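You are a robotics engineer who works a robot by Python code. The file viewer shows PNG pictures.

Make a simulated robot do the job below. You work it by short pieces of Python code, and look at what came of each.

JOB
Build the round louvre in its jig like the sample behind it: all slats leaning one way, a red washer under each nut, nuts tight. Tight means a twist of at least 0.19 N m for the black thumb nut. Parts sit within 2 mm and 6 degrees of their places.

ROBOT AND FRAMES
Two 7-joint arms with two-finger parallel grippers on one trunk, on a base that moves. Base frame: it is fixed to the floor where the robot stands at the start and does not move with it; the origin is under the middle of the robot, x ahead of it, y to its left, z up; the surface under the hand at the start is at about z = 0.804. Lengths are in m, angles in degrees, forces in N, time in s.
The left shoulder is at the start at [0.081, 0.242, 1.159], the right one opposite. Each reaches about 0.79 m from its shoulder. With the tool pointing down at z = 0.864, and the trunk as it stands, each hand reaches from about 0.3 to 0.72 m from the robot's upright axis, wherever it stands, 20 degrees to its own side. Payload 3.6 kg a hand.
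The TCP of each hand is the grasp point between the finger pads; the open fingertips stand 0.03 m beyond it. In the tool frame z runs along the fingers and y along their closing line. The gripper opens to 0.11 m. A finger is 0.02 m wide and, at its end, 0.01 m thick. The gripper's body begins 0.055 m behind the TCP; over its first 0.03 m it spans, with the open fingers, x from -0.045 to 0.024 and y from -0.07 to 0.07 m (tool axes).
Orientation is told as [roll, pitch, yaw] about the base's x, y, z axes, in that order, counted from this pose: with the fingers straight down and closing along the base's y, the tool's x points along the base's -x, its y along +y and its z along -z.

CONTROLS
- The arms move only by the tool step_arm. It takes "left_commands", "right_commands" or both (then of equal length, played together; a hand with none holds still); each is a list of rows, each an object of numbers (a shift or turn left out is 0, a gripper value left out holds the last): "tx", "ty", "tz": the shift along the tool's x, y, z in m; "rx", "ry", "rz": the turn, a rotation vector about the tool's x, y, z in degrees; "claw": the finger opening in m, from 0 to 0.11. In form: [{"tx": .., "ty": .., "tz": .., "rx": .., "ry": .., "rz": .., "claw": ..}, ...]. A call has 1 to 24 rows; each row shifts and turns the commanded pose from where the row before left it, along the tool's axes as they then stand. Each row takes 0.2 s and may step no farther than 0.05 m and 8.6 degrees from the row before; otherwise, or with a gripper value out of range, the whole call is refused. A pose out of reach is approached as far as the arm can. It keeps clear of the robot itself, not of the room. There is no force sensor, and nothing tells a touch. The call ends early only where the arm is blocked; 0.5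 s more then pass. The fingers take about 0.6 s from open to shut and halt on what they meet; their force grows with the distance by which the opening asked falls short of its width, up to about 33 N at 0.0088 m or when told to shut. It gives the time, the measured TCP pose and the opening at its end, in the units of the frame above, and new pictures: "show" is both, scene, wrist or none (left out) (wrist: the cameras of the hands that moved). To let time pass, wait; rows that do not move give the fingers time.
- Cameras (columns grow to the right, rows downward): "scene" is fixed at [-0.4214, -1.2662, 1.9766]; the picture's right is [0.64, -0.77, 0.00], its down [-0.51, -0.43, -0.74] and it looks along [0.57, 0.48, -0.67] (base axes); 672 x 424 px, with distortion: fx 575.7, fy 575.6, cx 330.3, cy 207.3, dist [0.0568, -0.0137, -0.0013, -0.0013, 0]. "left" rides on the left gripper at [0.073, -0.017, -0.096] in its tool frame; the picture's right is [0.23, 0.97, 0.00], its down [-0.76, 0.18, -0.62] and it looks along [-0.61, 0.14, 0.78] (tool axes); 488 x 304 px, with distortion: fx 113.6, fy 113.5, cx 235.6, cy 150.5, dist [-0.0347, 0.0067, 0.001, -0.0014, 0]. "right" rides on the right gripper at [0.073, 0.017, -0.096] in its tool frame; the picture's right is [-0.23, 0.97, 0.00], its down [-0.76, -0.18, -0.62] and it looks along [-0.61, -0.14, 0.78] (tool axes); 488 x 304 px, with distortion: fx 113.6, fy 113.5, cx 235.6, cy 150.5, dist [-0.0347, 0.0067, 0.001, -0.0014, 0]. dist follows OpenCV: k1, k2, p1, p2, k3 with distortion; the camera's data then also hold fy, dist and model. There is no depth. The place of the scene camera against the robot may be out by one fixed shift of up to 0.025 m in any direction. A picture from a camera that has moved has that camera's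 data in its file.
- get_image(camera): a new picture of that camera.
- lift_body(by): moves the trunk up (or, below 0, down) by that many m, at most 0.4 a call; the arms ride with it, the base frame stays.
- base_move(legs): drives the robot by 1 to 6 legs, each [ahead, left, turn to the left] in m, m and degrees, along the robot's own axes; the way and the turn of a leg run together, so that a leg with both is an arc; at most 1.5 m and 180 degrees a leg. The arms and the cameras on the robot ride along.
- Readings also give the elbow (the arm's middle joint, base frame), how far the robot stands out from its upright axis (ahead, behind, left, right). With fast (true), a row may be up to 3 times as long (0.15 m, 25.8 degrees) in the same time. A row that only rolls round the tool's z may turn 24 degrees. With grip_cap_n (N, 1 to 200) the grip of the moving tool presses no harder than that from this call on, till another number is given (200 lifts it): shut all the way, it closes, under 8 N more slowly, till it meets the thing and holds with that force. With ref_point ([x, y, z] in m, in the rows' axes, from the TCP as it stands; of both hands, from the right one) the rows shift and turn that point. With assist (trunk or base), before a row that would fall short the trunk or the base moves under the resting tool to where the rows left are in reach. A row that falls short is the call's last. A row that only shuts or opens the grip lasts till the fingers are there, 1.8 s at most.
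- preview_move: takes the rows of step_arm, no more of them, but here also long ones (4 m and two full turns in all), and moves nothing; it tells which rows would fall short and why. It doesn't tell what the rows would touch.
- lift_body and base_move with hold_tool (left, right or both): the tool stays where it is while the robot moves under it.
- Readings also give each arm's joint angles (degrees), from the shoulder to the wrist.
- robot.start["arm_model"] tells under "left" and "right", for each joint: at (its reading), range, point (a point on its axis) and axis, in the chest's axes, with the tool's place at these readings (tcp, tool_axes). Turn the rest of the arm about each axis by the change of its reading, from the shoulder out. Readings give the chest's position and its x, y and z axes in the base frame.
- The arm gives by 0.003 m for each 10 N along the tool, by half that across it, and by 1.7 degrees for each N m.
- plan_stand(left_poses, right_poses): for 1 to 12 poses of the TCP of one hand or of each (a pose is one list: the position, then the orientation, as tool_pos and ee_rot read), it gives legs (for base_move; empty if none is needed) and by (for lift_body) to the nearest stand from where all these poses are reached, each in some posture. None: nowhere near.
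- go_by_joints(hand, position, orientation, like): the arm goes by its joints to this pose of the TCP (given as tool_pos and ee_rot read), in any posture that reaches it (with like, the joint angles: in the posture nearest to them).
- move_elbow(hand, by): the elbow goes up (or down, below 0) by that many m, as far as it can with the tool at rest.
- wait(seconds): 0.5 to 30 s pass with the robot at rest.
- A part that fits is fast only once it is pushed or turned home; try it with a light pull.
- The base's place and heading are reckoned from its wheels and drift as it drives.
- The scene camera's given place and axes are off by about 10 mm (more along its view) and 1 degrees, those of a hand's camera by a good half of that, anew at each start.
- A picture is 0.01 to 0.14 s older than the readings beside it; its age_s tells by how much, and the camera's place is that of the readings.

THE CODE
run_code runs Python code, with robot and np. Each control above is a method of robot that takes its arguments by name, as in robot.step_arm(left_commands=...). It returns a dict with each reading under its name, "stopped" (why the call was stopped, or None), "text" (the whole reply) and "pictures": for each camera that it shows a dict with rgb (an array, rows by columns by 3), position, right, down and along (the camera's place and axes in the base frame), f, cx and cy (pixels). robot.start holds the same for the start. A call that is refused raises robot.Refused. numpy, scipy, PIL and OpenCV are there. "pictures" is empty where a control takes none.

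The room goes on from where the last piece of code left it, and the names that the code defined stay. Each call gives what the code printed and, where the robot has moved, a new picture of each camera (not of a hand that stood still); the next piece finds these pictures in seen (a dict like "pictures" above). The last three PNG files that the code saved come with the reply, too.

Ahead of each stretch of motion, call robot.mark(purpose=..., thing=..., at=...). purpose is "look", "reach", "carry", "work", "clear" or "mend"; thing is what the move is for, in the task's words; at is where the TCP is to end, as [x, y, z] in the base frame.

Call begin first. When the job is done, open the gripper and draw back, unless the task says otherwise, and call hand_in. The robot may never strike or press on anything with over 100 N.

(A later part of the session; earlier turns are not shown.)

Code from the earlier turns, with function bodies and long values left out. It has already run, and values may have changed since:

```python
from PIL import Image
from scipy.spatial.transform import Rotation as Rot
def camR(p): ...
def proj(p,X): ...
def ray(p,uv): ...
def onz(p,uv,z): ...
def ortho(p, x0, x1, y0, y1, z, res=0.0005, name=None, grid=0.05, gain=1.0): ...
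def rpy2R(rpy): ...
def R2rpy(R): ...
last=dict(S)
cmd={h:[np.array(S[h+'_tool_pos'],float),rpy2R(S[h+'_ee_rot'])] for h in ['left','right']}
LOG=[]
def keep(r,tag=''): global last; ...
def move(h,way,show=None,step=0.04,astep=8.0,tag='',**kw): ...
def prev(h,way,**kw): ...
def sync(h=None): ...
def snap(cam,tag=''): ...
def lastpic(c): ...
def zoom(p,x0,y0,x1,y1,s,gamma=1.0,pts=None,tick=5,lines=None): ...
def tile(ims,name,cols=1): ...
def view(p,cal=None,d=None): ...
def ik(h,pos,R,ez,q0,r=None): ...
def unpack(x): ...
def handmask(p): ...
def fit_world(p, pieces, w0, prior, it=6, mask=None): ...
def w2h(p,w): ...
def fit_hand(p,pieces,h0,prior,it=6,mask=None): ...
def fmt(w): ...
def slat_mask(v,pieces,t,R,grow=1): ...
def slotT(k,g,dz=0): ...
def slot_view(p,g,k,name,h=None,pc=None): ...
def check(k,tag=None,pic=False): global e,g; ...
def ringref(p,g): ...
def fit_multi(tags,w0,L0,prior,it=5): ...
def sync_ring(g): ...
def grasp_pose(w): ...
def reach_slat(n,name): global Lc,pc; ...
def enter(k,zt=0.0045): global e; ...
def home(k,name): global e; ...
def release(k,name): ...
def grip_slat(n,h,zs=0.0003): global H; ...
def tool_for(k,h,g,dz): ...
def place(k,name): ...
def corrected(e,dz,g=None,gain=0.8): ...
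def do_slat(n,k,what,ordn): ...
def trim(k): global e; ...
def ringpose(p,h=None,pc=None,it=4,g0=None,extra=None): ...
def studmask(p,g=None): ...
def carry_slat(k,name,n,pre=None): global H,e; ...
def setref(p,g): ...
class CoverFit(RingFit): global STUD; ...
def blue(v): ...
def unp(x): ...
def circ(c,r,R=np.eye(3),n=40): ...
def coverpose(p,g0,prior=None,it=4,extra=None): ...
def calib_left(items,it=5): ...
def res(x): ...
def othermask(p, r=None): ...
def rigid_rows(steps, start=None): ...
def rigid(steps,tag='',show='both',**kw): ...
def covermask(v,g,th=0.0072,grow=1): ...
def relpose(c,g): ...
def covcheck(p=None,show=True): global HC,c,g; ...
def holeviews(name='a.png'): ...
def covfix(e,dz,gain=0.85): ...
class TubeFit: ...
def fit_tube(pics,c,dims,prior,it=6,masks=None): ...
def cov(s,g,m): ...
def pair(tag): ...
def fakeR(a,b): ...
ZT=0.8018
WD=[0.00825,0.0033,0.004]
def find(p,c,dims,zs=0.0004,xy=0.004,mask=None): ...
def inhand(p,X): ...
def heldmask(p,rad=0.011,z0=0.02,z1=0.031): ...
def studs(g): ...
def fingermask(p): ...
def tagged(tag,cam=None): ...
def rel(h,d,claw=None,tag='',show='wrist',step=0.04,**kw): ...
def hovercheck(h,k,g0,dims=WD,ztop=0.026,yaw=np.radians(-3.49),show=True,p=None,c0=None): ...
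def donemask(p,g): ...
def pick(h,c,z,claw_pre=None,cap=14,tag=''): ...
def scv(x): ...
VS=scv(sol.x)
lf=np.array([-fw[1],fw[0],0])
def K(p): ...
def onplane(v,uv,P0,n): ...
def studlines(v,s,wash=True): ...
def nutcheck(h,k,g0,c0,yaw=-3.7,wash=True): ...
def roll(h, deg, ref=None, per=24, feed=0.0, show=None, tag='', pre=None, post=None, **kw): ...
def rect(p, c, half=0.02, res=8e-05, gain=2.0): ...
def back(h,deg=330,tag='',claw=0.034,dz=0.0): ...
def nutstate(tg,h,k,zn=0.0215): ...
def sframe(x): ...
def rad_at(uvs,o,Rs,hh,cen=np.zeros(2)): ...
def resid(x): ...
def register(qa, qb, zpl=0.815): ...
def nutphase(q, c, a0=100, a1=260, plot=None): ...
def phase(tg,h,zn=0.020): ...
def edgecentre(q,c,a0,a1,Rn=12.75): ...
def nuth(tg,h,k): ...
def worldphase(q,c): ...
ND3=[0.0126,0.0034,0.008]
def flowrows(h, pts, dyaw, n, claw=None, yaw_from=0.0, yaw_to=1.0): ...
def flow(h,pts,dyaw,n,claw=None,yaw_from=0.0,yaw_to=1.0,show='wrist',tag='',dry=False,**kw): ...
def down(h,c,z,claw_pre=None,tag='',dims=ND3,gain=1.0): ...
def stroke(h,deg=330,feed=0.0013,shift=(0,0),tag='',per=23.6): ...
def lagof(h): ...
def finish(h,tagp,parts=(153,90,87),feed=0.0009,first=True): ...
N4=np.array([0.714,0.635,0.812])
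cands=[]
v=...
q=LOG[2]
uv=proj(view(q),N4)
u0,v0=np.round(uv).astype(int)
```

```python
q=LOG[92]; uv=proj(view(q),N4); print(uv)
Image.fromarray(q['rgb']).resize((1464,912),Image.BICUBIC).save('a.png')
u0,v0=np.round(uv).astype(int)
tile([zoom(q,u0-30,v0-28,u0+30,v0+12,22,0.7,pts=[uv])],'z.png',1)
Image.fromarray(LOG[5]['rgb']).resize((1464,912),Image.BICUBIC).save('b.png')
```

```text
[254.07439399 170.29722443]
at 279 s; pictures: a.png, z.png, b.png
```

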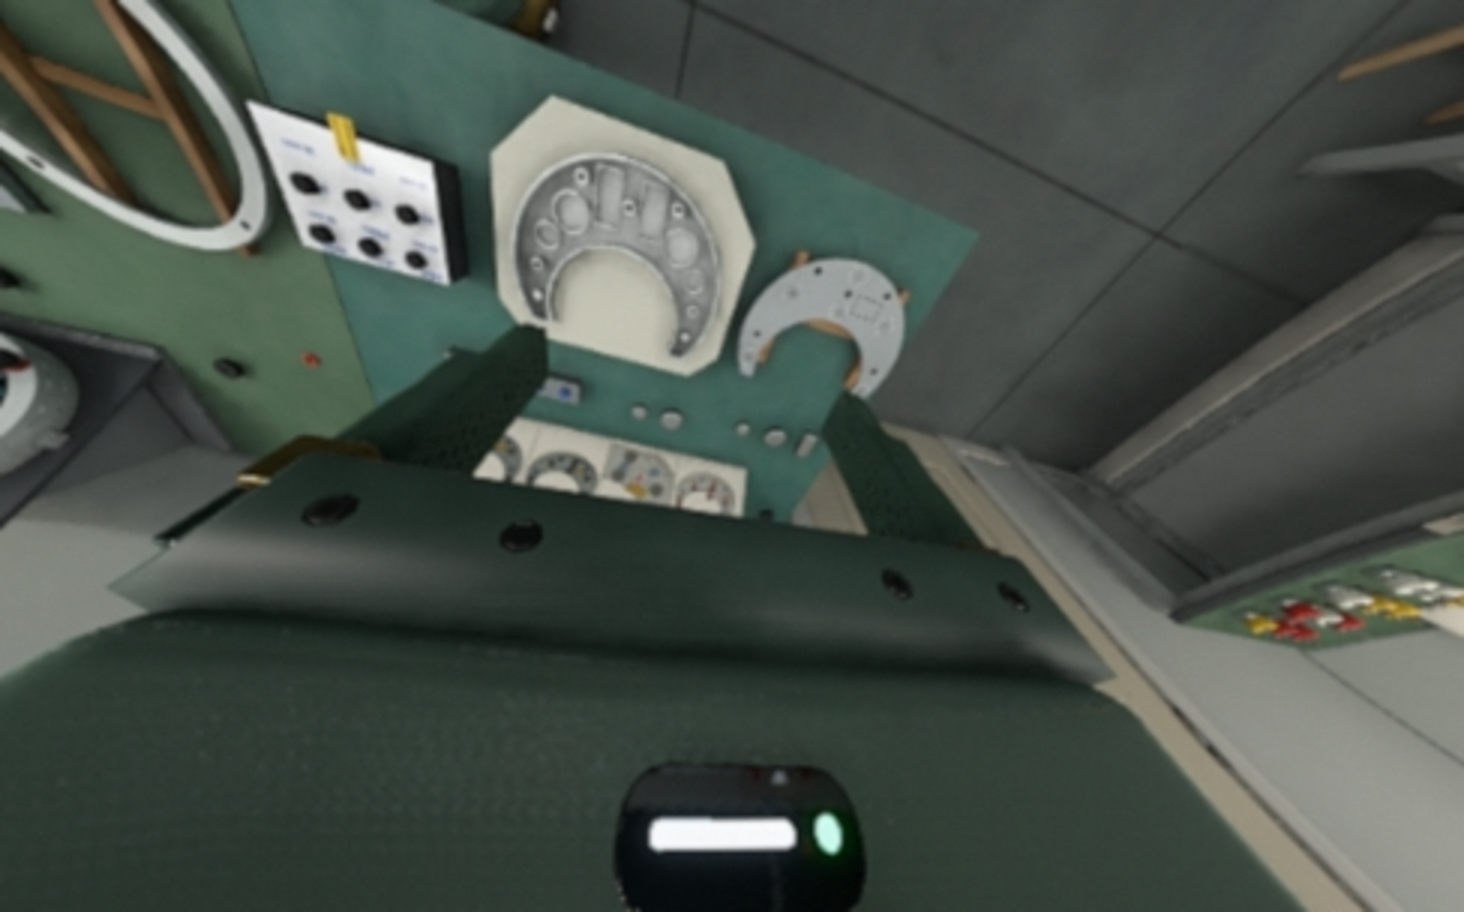

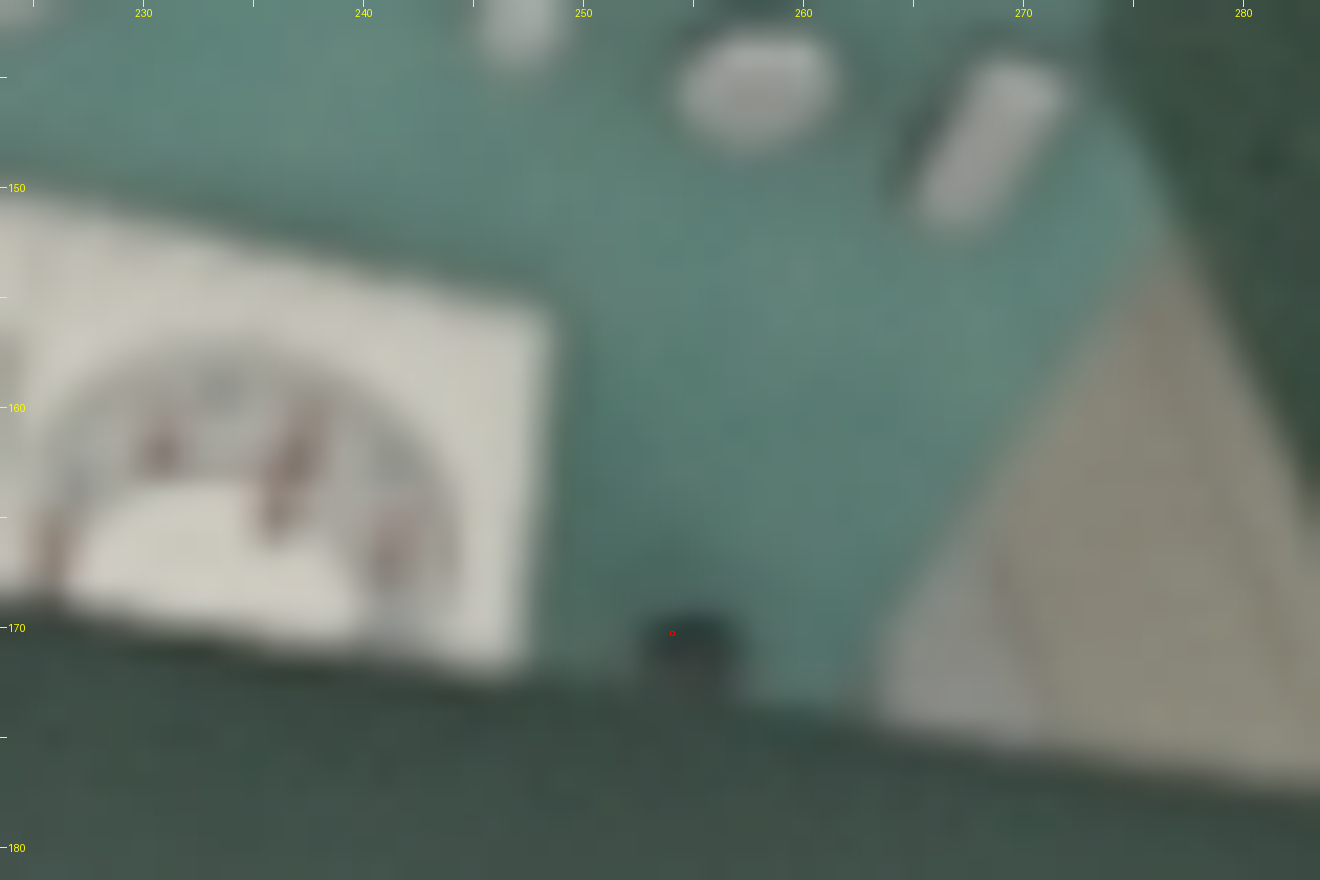

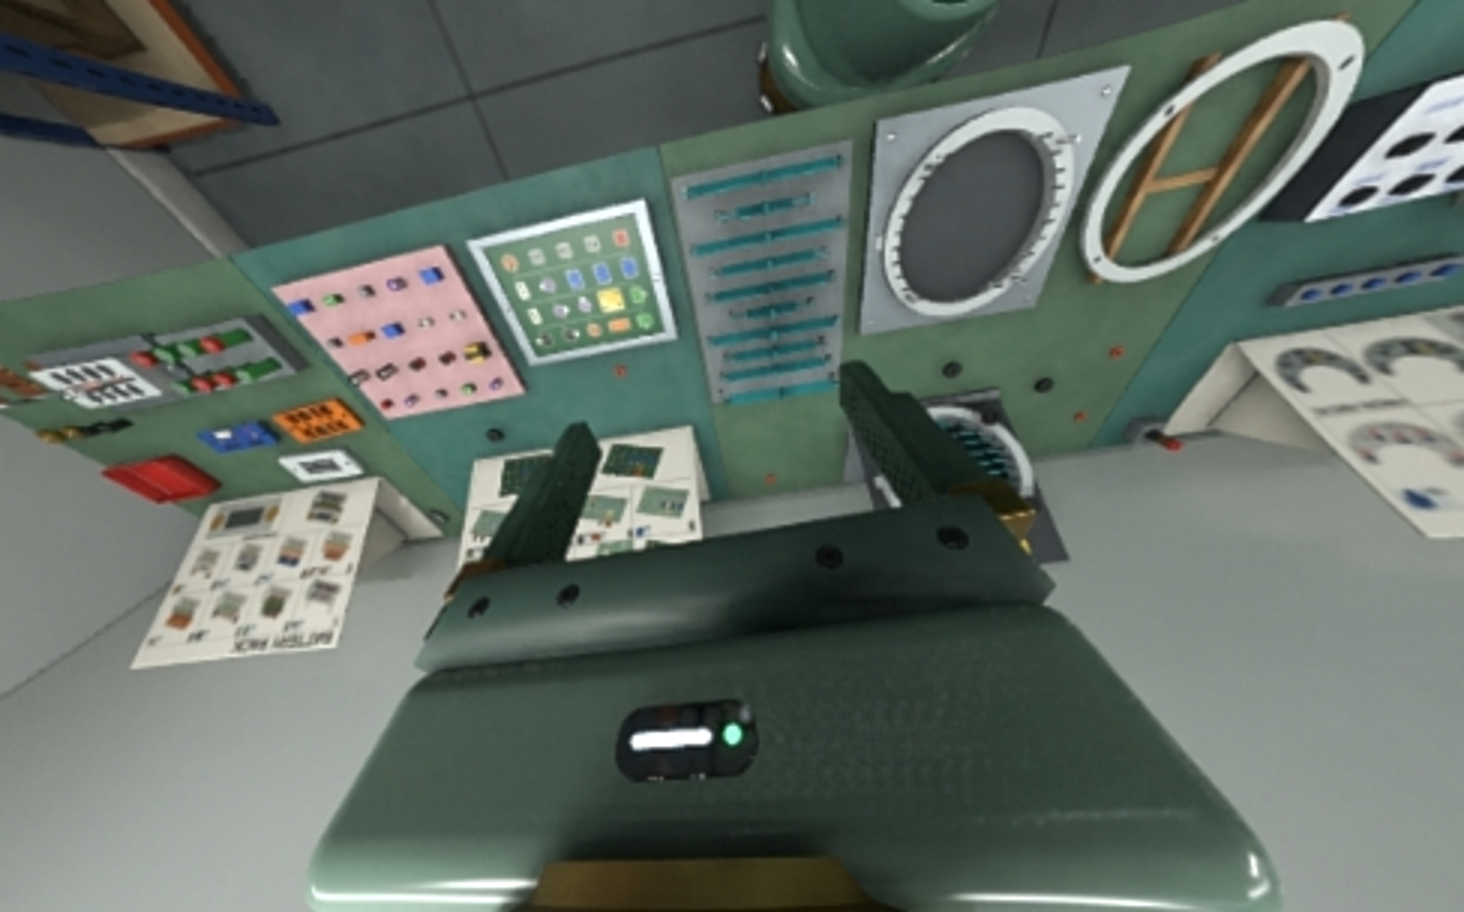

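```python
q=LOG[92]; v=view(q)
print('n4',onz(v,[[254.8,172.0]],0.8143),'sign corner',onz(v,[[248.5,155.3]],0.803),'table end',onz(v,[[262,173],[276,152],[326,78]],ZT))
print('scene: sign LL',onz(VS,[[140.5,94.5]],0.803),'LR',onz(VS,[[208.5,139]],0.803),'wall',onz(VS,[[273,131],[232,106]],ZT))
LLc=onz(VS,[[140.5,94.5]],0.803)[0]; LRc=onz(VS,[[208.5,139]],0.803)[0]
print('sign top',onplane(VS,[161,19],LLc,lf),onplane(VS,[233,55.5],LRc,lf))
for nm,kw in (('n4',dict(left_poses=[[0.728,0.642,0.834,0,0,-93]])),
              ('w4 w3 near',dict(right_poses=[[0.7155,-0.6005,0.8315,0,0,0],[0.4223,-0.798,0.8315,0,0,0],[0.272,-0.231,0.863,0,0,0],[0.264,-0.369,0.863,0,0,0]])),
              ('w3 n3 nr',dict(right_poses=[[0.482,-1.062,0.834,0,0,0],[0.4223,-0.798,0.8315,0,0,0],[0.264,-0.369,0.863,0,0,0]])),
              ('w4 w3 n3 nr',dict(right_poses=[[0.7155,-0.6005,0.8315,0,0,0],[0.482,-1.062,0.834,0,0,0],[0.4223,-0.798,0.8315,0,0,0],[0.264,-0.369,0.863,0,0,0]])),
              ('n3 + left nl',dict(right_poses=[[0.482,-1.062,0.834,0,0,0],[0.4223,-0.798,0.8315,0,0,0]],left_poses=[[0.272,-0.231,0.863,0,0,0]]))):
    try: print(nm,robot.plan_stand(**kw)['text'])
    except Exception as e: print(nm,e)
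```

```text
n4 [[0.72347016 0.64201893 0.8143    ]] sign corner [[0.62831736 0.57858978 0.803     ]] table end [[0.73603298 0.69000319 0.8018    ]
 [0.58039443 0.69847208 0.8018    ]
 [0.26834265 0.72043673 0.8018    ]]
scene: sign LL [[0.6306827  0.57436371 0.803     ]] LR [[0.60717311 0.15645135 0.803     ]] wall [[0.79255773 0.02251327 0.8018    ]
 [0.80878645 0.25451267 0.8018    ]]
sign top [0.78107369 0.5651654  1.05713079] [0.75282331 0.147543   1.06769259]
n4 legs: [[-0.15, 0.6, 0.0]]
by: 0.0
w4 w3 near legs: [[0.075, -0.3, 0.0], [0.0, 0.0, 60.0]]
by: -0.2
w3 n3 nr legs: [[0.075, -0.3, 0.0], [0.0, 0.0, 30.0]]
by: -0.2
w4 w3 n3 nr legs: [[0.075, -0.3, 0.0], [0.0, 0.0, 60.0]]
by: -0.2
n3 + left nl legs: [[0.375, -0.525, 0.0], [0.0, 0.0, 15.0]]
by: 0.0
at 279 s; pictures: scene
```

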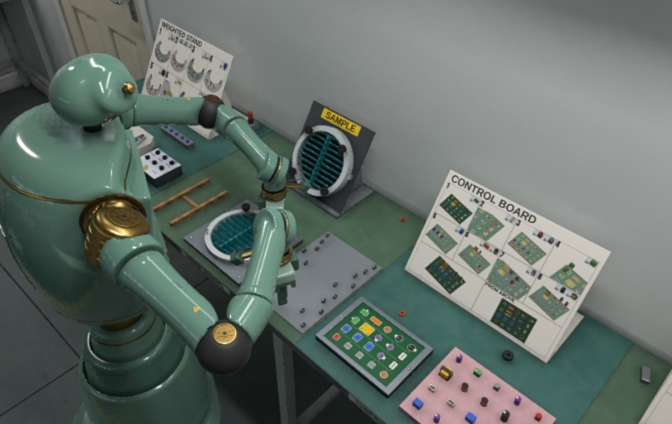

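```python
print('floor things',np.round(onz(v,[[362,159],[480,75],[435,56],[447,25],[477,39],[333,150],[293,140]],0.0),2))
def chestat(x,y,hd,z=1.1942,ahead=0.0474,pitch=8.1):
    Rz=Rot.from_euler('ZY',[hd,pitch],degrees=True).as_matrix(); a=np.radians(hd)
    return {'chest position':[x+ahead*np.cos(a),y+ahead*np.sin(a),z],'chest axes':Rz.T.tolist()}
print({k:last[k] for k in ('chest position','chest axes','robot x, y, heading','left_joint angles','left_elbow','stands out')})
rr_=chestat(0.03,0.41,-27.4)
q0=np.array([85,60,-100,80,105,-80,0.])
for pos,yw in (([0.7235,0.642,0.834],-93),([0.7235,0.65,0.90],-93),([0.60,0.68,0.95],-93),([0.44,0.45,0.97],-60)):
    for ez in (1.08,1.15,1.2):
        qq,cost,el=ik('left',np.array(pos),rpy2R([0,0,yw]),ez,q0,rr_); print(pos,np.round(qq),round(cost,2),np.round(el,3))
```

```text
floor things [[ 0.96  2.57  0.  ]
 [-0.11  2.6   0.  ]
 [-0.13  2.06  0.  ]
 [-0.26  1.9   0.  ]
 [-0.25  2.21  0.  ]
 [ 0.92  1.99  0.  ]
 [ 0.9   1.34  0.  ]]
{'chest position': [0.0328, -0.2067, 1.1942], 'chest axes': [[0.8768, -0.4598, -0.1406], [0.4644, 0.8856, 0.0001], [0.1244, -0.0654, 0.9901]], 'robot x, y, heading': [-0.0092, -0.1849, -27.4], 'left_joint angles': [79.6, 14.7, -90.3, 90.7, 104.0, -102.7, -89.4], 'left_elbow': [0.444, -0.0913, 1.0936], 'stands out': [0.557, 0.291, 0.35, 0.591]}
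[0.7235, 0.642, 0.834] [ 58.  56. -54.  59. 100. -97. -38.] 0.0 [0.456 0.737 1.08 ]
[0.7235, 0.642, 0.834] [  88.   58. -110.   59.  122.  -74.  -46.] 0.0 [0.479 0.732 1.15 ]
[0.7235, 0.642, 0.834] [ 107.   48. -154.   59.  149.  -57.  -61.] 0.0 [0.499 0.69  1.2  ]
[0.7235, 0.65, 0.9] [  55.   56.  -35.   66.  102. -116.  -30.] 0.0 [0.451 0.746 1.08 ]
[0.7235, 0.65, 0.9] [ 82.  64. -86.  66. 116. -94. -36.] 0.0 [0.463 0.761 1.15 ]
[0.7235, 0.65, 0.9] [ 107.   61. -126.   66.  129.  -78.  -44.] 0.0 [0.474 0.747 1.2  ]
[0.6, 0.68, 0.95] [  11.   68.    7.  105.  118. -131.   -6.] 0.0 [0.364 0.837 1.08 ]
[0.6, 0.68, 0.95] [ 189.   97. -184.  105.  116. -108.  -16.] 0.0 [0.369 0.855 1.15 ]
[0.6, 0.68, 0.95] [ 159.   87. -163.  105.  117.  -93.  -21.] 0.0 [0.376 0.854 1.2  ]
[0.44, 0.45, 0.97] [  60.   54.  -54.  136.  129. -137.   92.] 0.0 [0.461 0.727 1.08 ]
[0.44, 0.45, 0.97] [  84.   59.  -81.  136.  120. -113.   80.] 0.0 [0.476 0.737 1.15 ]
[0.44, 0.45, 0.97] [ 103.   59. -102.  136.  116.  -99.   74.] 0.0 [0.481 0.734 1.2  ]
at 279 s; pictures: none, as the robot has not moved
```

```python
P=cmd['left'][0]; y0=R2rpy(cmd['left'][1])[2]; print(y0)
ptsA=[P+[0,0,0.035],[0.425,-0.30,0.935],[0.46,-0.1,0.965],[0.48,0.09,0.97]]
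rows,end=flow('left',ptsA,-93-(y0-360),17,claw=0.044,dry=True)
```

```text
134.00000000000006
max step 0.037 max turn 7.8
every row is in reach
at 279 s; pictures: scene
```

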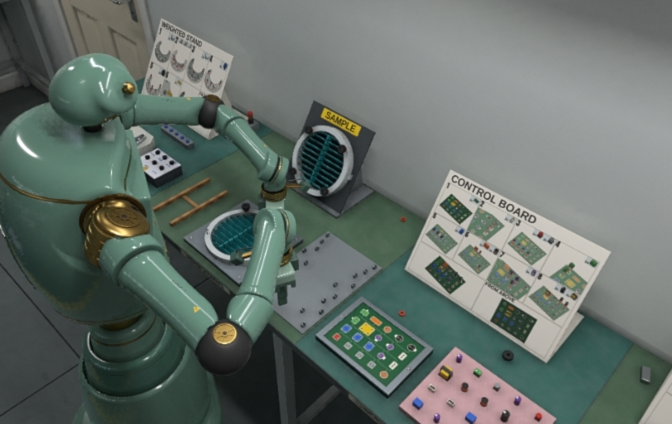

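```python
robot.mark(purpose='reach',thing='black thumb nut at the left end of the bench',at=[0.7235,0.642,0.834])
flow('left',ptsA,-93-(y0-360),17,claw=0.044,tag='ton4')
def drive(x,y,hd,tag='',**kw):
    bx,by,bh=last['robot x, y, heading']; a=np.radians(bh); d=np.array([x-bx,y-by])
    legs=[[float(d@[np.cos(a),np.sin(a)]),float(d@[-np.sin(a),np.cos(a)]),0.0]]
    if abs(hd-bh)>0.5: legs.append([0.0,0.0,float(hd-bh)])
    print(legs); r=robot.base_move(legs=legs,**kw); keep(r,tag); print(r['stopped'],r['robot x, y, heading'],r['left_tool_pos'],r['left_ee_rot'],r['right_tool_pos'],r['right_ee_rot']); sync(); return r
if not last['stopped']:
    drive(0.03,0.41,-27.4,tag='standL')
    p=snap('left','standL'); Image.fromarray(p['rgb']).resize((1464,912),Image.BICUBIC).save('a.png')
```

```text
max step 0.037 max turn 7.8
t 283.2 left pos [0.4797, 0.0895, 0.9705] rot [0.1, -0.1, -92.6] open 0.0441 err mm [-0.3 -0.5  0.5] stopped None
   joints [99.5, 102.4, -97.8, 124.8, 117.8, -102.2, -10.6]
[[-0.2389704888705664, 0.5462012041811721, 0.0]]
None [0.038, 0.4012, -27.9] [0.5292, 0.6745, 0.9693] [0.2, -0.1, -92.8] [0.2301, -0.0219, 0.9651] [-0.1, -0.1, -28.0]
at 288 s; pictures: scene, right, left, a.png
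```

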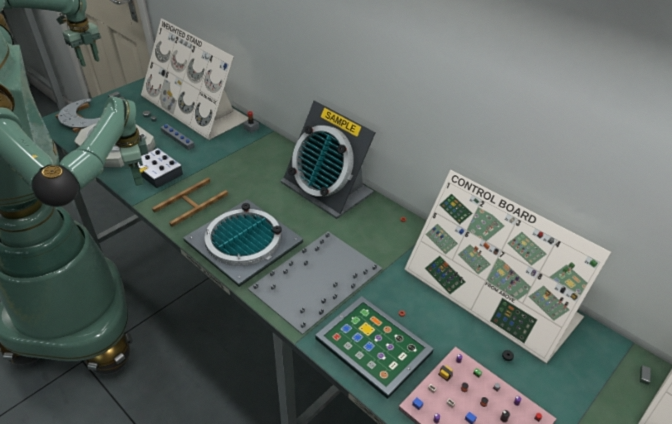

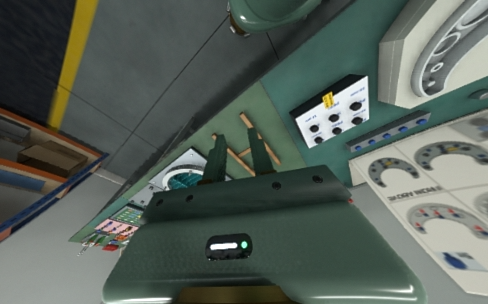

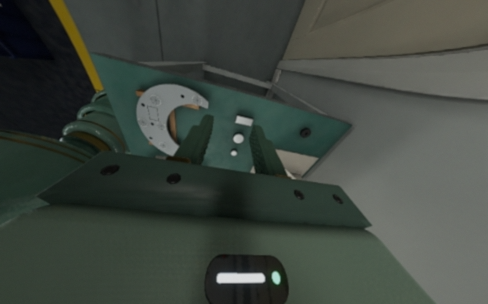

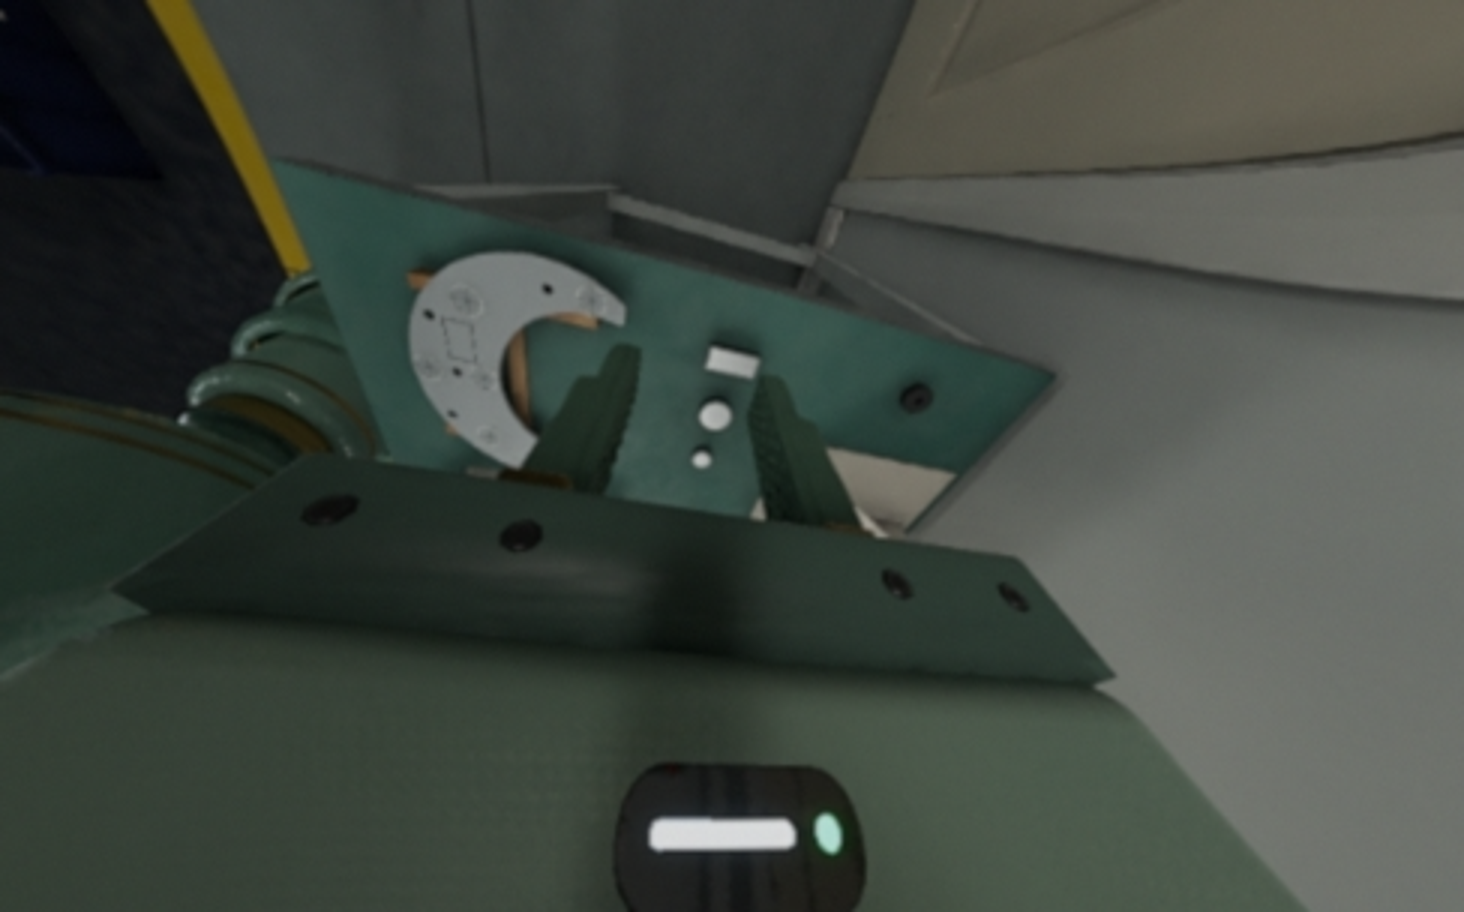

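```python
p=lastpic('left'); v=view(p)
c0=onz(v,[[305.5,132.8]],0.8143)[0]
c,sd,rms,F=find(p,c0,ND3,xy=0.006); print('n4',np.round(c,4),np.round(sd*1000,2),rms, worldphase(p,c)); n4=c.copy()
print('sign base left edge',np.round(onz(v,[[276,149.3],[319,157.5]],0.804),4),'table corner',np.round(onz(v,[[352,124.5]],ZT),4),'wall foot',np.round(onz(v,[[302,177]],ZT),4))
Image.fromarray(ortho(v,0.55,0.87,0.5,0.74,0.804,res=0.0003,gain=1.5)).save('a.png')
tile([zoom(p,265,110,365,190,12,0.6,lines=[proj(v,circ(c,0.0126))])],'z.png',1)
print(last['left_joint angles'],last['left_elbow'])
```

```text
n4 [0.7239 0.628  0.8142] [0.35 0.21 0.4 ] 1.5907271808318288 (np.float64(1.4361074737465531), np.float64(0.0482136017786691), np.float64(0.13897931469193528))
sign base left edge [[0.675  0.5585 0.804 ]
 [0.8248 0.5514 0.804 ]] table corner [[0.842  0.669  0.8018]] wall foot [[0.8257 0.4509 0.8018]]
[99.4, 102.5, -97.8, 124.9, 117.7, -102.2, -10.7] [0.3219, 0.8759, 1.1863]
at 288 s; pictures: a.png, z.png
```

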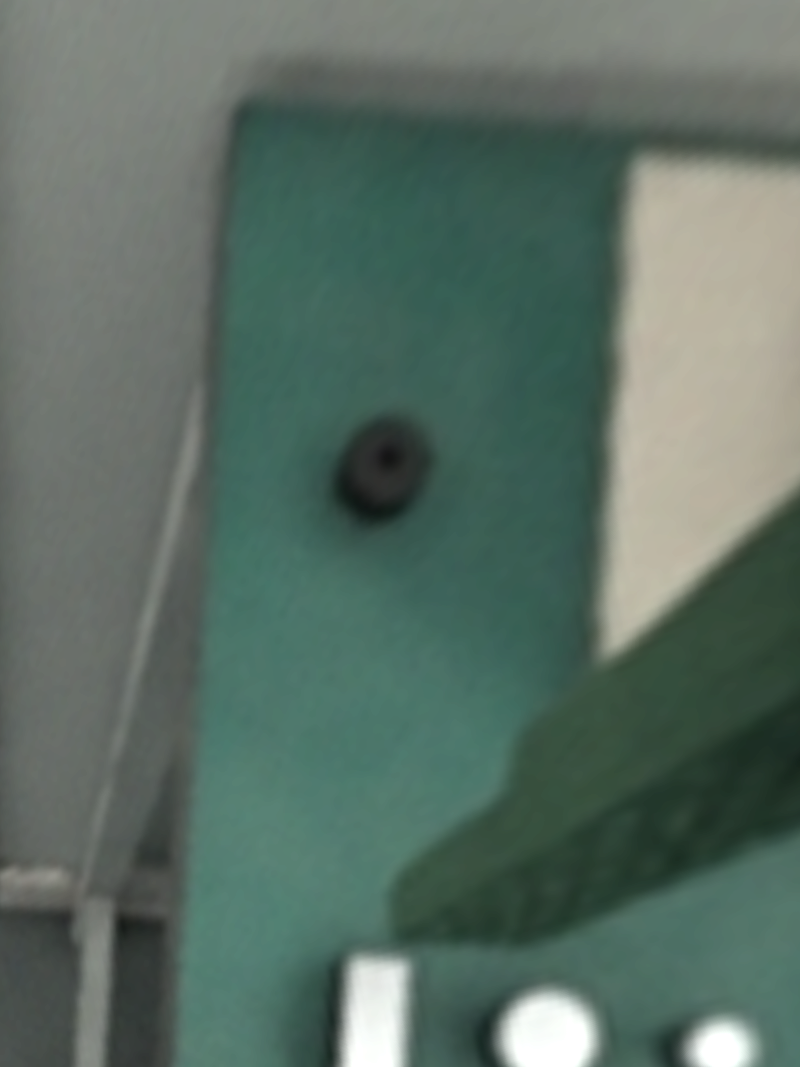

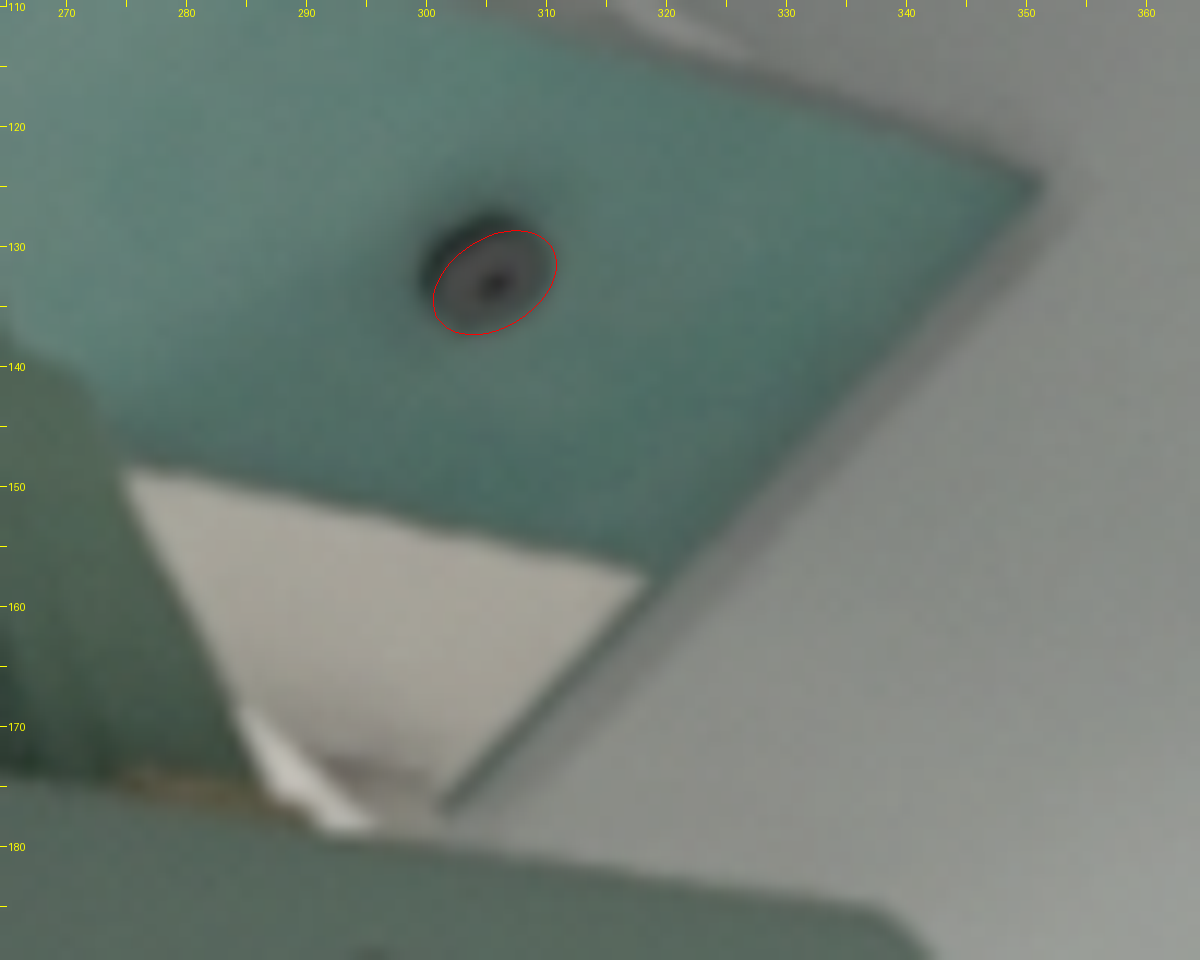

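```python
way=[([0.64,0.65,0.94],[0,0,-97],None),([0.71,0.633,0.895],[0,0,-100],None),([0.7238,0.629,0.868],[0,0,-100],0.042,0.03)]
prev('left',way+[([0.7238,0.629,0.8335],None,None)])
move('left',way,show='wrist',tag='hovn4',step=0.04)
p=lastpic('left'); v=view(p)
c,sd,rms,F=find(p,n4,ND3,xy=0.006); print(np.round(c,4),np.round(sd*1000,2),rms,np.round(inhand(p,c)*1000,1),worldphase(p,c)); print(last['left_joint angles'],last['left_elbow'])
tile([zoom(p,196,86,276,166,8,0.6,lines=[proj(v,circ(c,0.0126))]),Image.fromarray(ortho(v,c[0]-0.02,c[0]+0.02,c[1]-0.02,c[1]+0.02,c[2],res=0.0000625,gain=2.5))],'z.png',2)
```

```text
every row is in reach
t 289.7 left pos [0.7229, 0.6286, 0.8686] rot [-0.2, 0.1, -99.9] open 0.0418 err mm [-0.9 -0.4  0.6] stopped None
[0.7245 0.6275 0.8141] [0.07 0.15 0.38] 2.3798220839806987 [-1.3  2.1 53.2] (np.float64(9.91085623309982), np.float64(0.9208203242752429), np.float64(1.3451350748198947))
[87.5, 64.2, -101.0, 68.5, 116.9, -82.4, -44.3] [0.4783, 0.7443, 1.16]
at 290 s; pictures: scene, left, z.png
```

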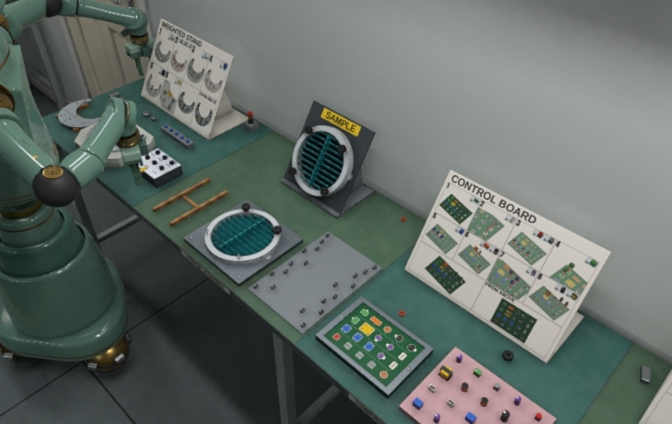

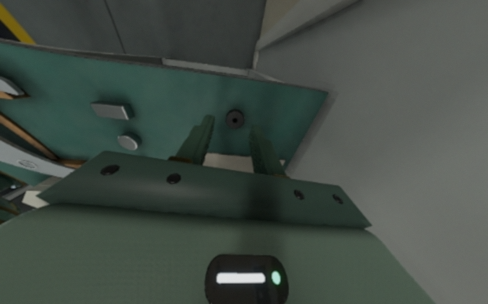

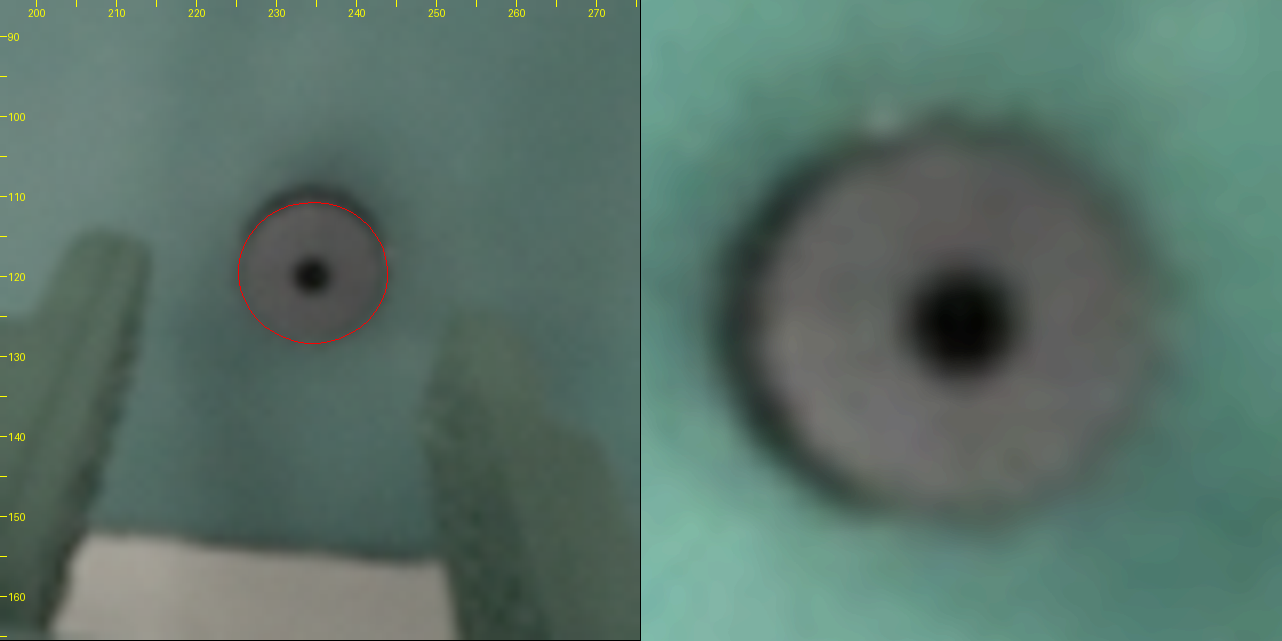

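```python
c=down('left',c,0.8335,0.038,tag='downn4',gain=0.9)
p=lastpic('left'); v=view(p)
tile([zoom(p,196,86,276,166,8,0.6,lines=[proj(v,circ(c,0.0126))]),rect(p,c,res=0.0000625,gain=2.5)],'z.png',2)
```

```text
t 290.5 left pos [0.7258, 0.6278, 0.8336] rot [-0.3, 0.1, -99.9] open 0.0378 err mm [-0.6 -0.3  0.1] stopped None
in hand [-1.5  -1.73 19.04] 2.27106627104054
at 290 s; pictures: scene, left, z.png
```

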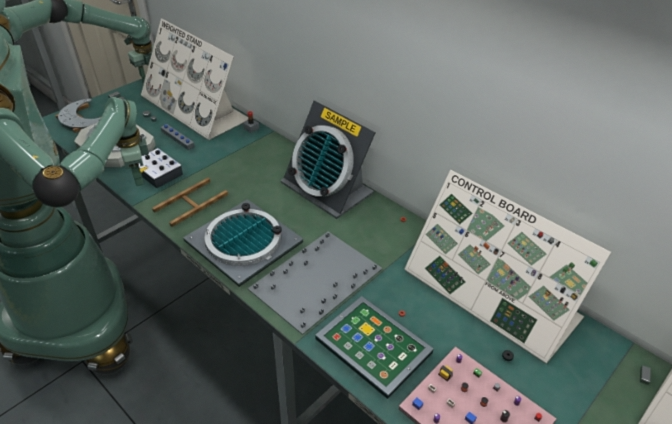

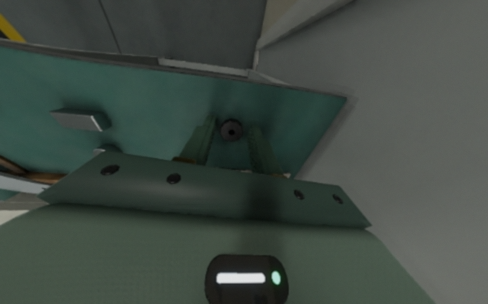

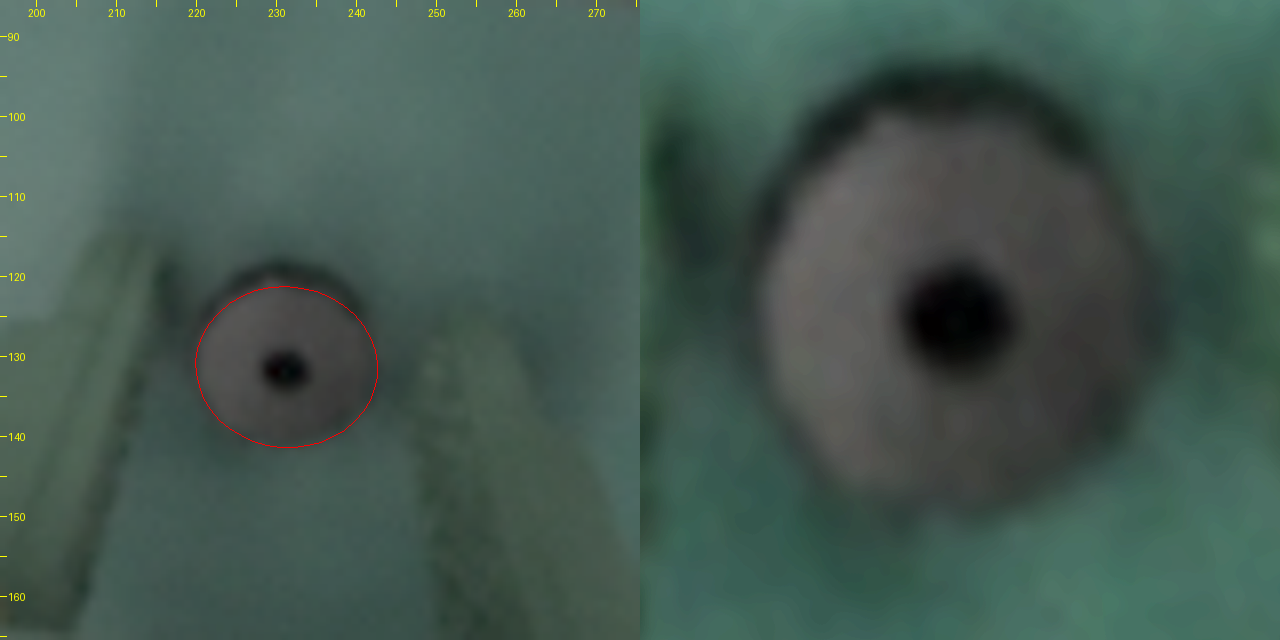

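```python
move('left',[(None,None,0.0)],show='wrist',tag='gripn4',grip_cap_n=200)
robot.mark(purpose='carry',thing='black thumb nut from the left end to the near-left stud',at=[0.272,-0.231,0.88])
P=cmd['left'][0]
ptsA=[P+[0,0.001,0.03],[0.68,0.64,0.91],[0.58,0.625,0.955],[0.50,0.51,0.97]]
if last['left_opening']>0.02:
    flow('left',ptsA,62,13,yaw_from=0.4,tag='liftn4')
p=lastpic('left'); v=view(p); t,R=v['T']
c,sd,rms,F=find(p,t+R@[-0.0015,-0.0011,0.019],ND3,zs=0.0004,xy=0.002); print('in hand',np.round(inhand(p,c)*1000,2),rms)
ps=snap('scene','s_n4')
tile([zoom(ps,250,190,450,424,5,0.6,tick=10),zoom(p,196,86,276,166,10,0.6)],'z.png',2)
```

```text
t 291.0 left pos [0.7269, 0.6273, 0.8318] rot [0.1, -0.3, -100.0] open 0.0247 err mm [ 0.5 -0.8 -1.7] stopped None
max step 0.039 max turn 7.9
t 294.2 left pos [0.5007, 0.5074, 0.9696] rot [-0.2, 0.1, -38.2] open 0.0247 err mm [ 0.7 -2.6 -0.4] stopped None
   joints [101.9, 74.5, -101.6, 131.7, 116.8, -100.4, 78.0]
in hand [-1.51 -1.24 18.18] 2.669289221617619
at 294 s; pictures: scene, left, z.png
```

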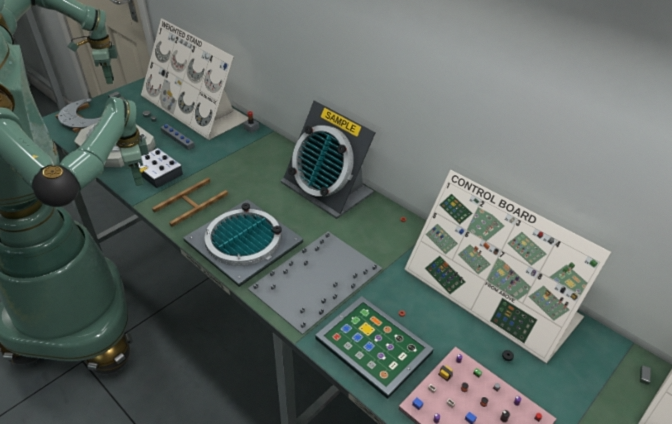

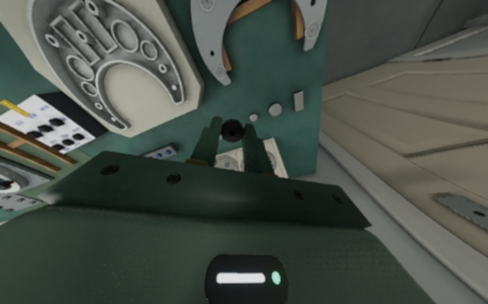

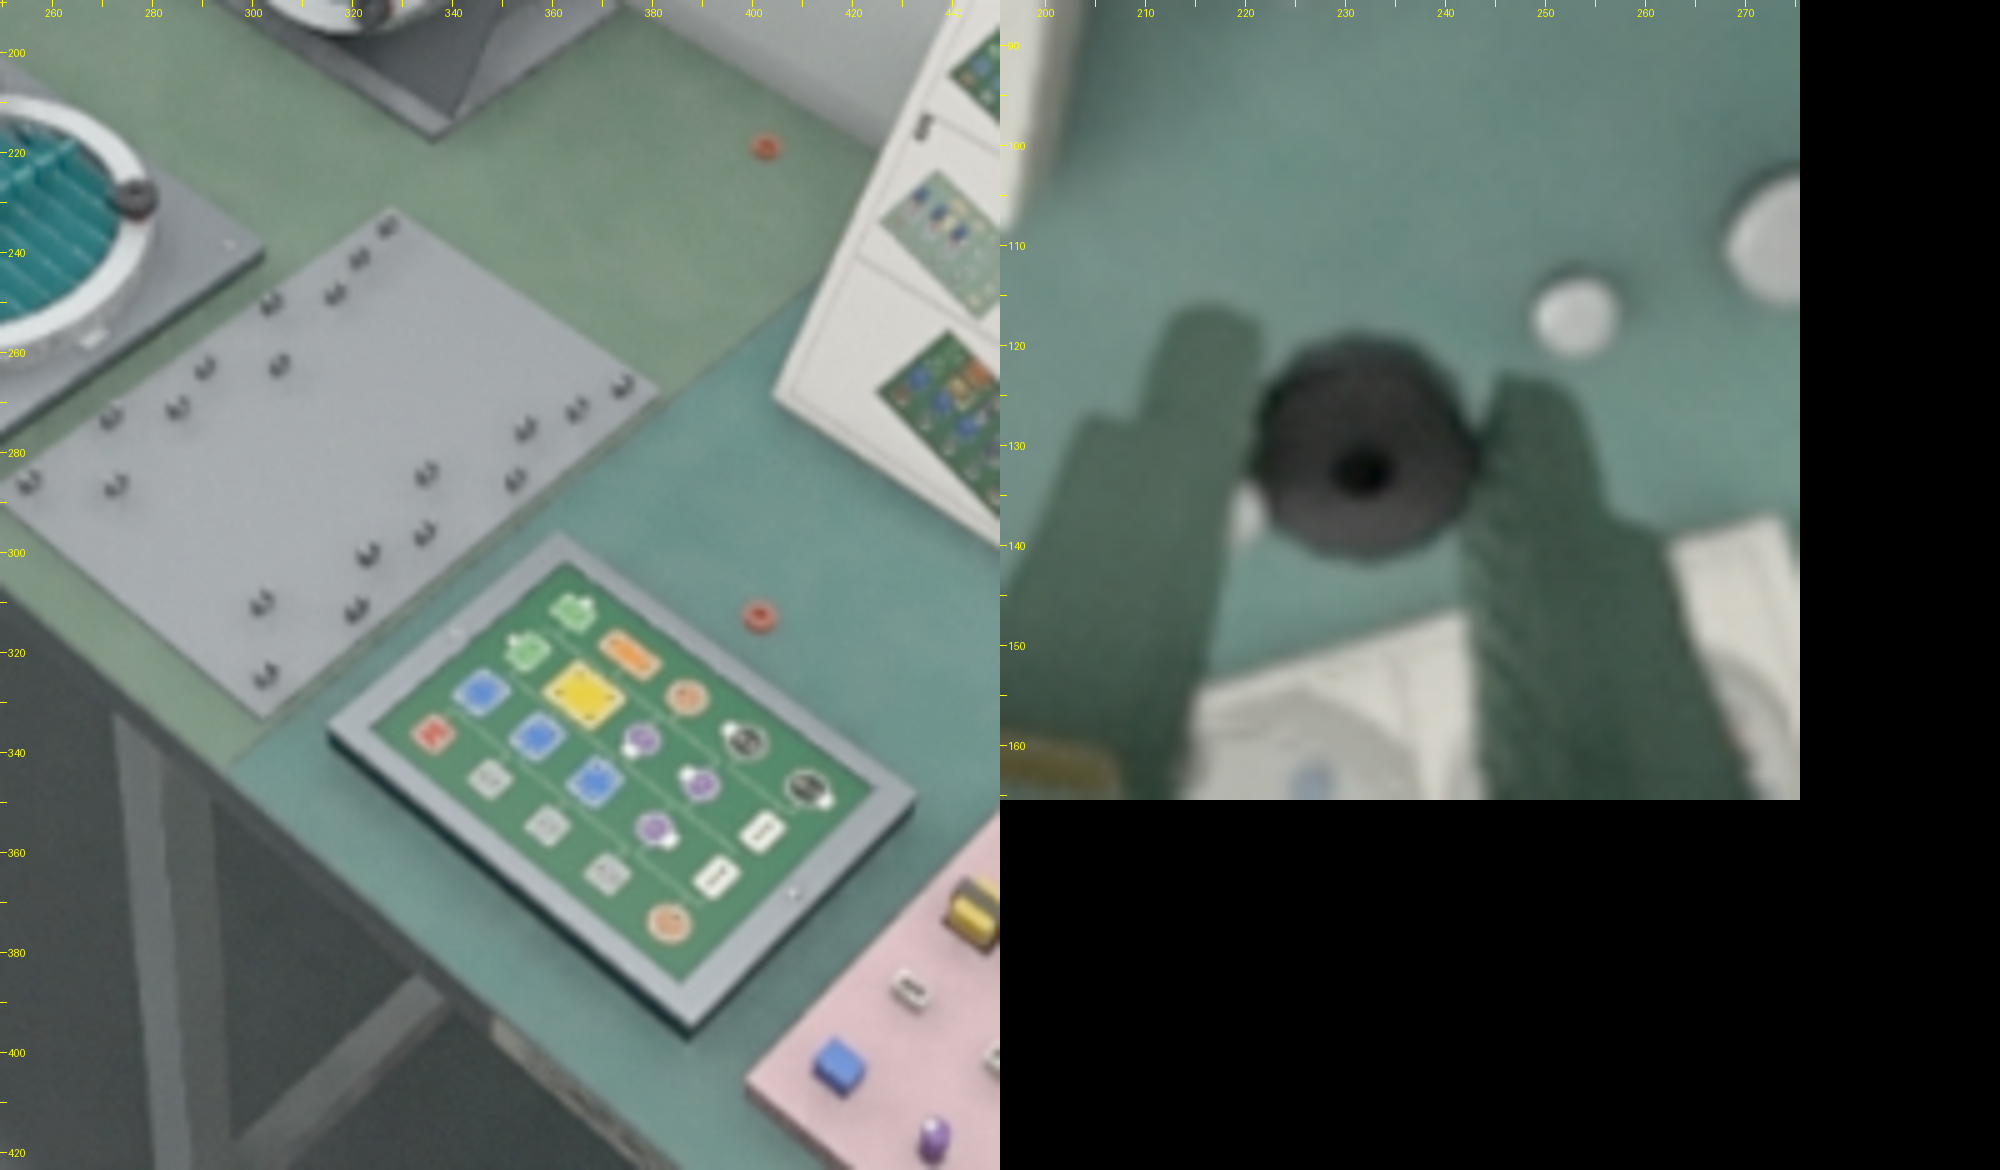

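```python
print('w4',onz(VS,[[402.7,219]],0.8055),'back edge',onz(VS,[[385,197.5],[420,217.5]],ZT),'sign LL',onz(VS,[[404,268.5]],0.803),'sign LR',onz(VS,[[546.5,361]],0.803))
sL=onz(VS,[[404,268.5]],0.803)[0]; print('sign TL',onplane(VS,[450.5,170],sL,lf))
print('front edge',onz(VS,[[250,306],[296,343],[386,423]],ZT))
# the leg's upright edges: where the two rays' plane is vertical
for nm,a,b in (('left-front',(272.3,333),(280.7,423)),('right-front',(281.5,342),(287.5,423)),('right-back',(291.5,351),(295.5,415))):
    d=ray(VS,np.array([a,b],float)); az=np.arctan2(d[:,1],d[:,0]); o=VS['position']
    print(nm,np.round(np.degrees(az),2),[(x,round(o[1]+(x-o[0])*np.tan(az.mean()),3)) for x in (0.19,0.21,0.23,0.25)])
# wall, from the left-end picture (floor line), in that stand's frame
q=tagged('standL','left'); vv=view(q)
print('skirting foot',np.round(onz(vv,[[275.5,70],[267,95]],0.0),3))
# w4 from hand pictures
obs=[]
for tg in ['hovn1','seatn1','n1b1','n1b4']:
    q=tagged(tg,'left'); cc,sd,rms,F=find(q,np.array([0.7155,-0.6005,ZT+0.004]),WD,xy=0.008); print(tg,np.round(cc,4),np.round(proj(view(q),cc),1))
q=tagged('seatn1','left'); tile([zoom(q,0,110,110,220,9,0.6)],'z.png',1)
```

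```text
w4 [[ 0.71357378 -0.59871716  0.8055    ]] back edge [[ 0.76206397 -0.49787698  0.8018    ]
 [ 0.75675828 -0.63261399  0.8018    ]] sign LL [[ 0.55383125 -0.71437233  0.803     ]] sign LR [[ 0.5328993  -1.13686747  0.803     ]]
sign TL [ 0.7076743  -0.72378177  1.06150653]
front edge [[ 0.18855387 -0.4855443   0.8018    ]
 [ 0.18261537 -0.65227929  0.8018    ]
 [ 0.15955098 -0.9394643   0.8018    ]]
left-front [48.88 48.85] [(0.19, np.float64(-0.561)), (0.21, np.float64(-0.538)), (0.23, np.float64(-0.515)), (0.25, np.float64(-0.492))]
right-front [47.5  47.51] [(0.19, np.float64(-0.593)), (0.21, np.float64(-0.571)), (0.23, np.float64(-0.549)), (0.25, np.float64(-0.527))]
right-back [45.91 45.84] [(0.19, np.float64(-0.628)), (0.21, np.float64(-0.608)), (0.23, np.float64(-0.587)), (0.25, np.float64(-0.566))]
skirting foot [[0.848 0.747 0.   ]
 [0.844 0.561 0.   ]]
hovn1 [ 0.7122 -0.6035  0.806 ] [  9.  138.1]
seatn1 [ 0.7109 -0.5999  0.8058] [ 14.6 140.7]
n1b1 [ 0.7118 -0.6008  0.8058] [ 13.5 139.5]
n1b4 [ 0.7091 -0.5988  0.8058] [  8.9 142.1]
at 294 s; pictures: z.png
```

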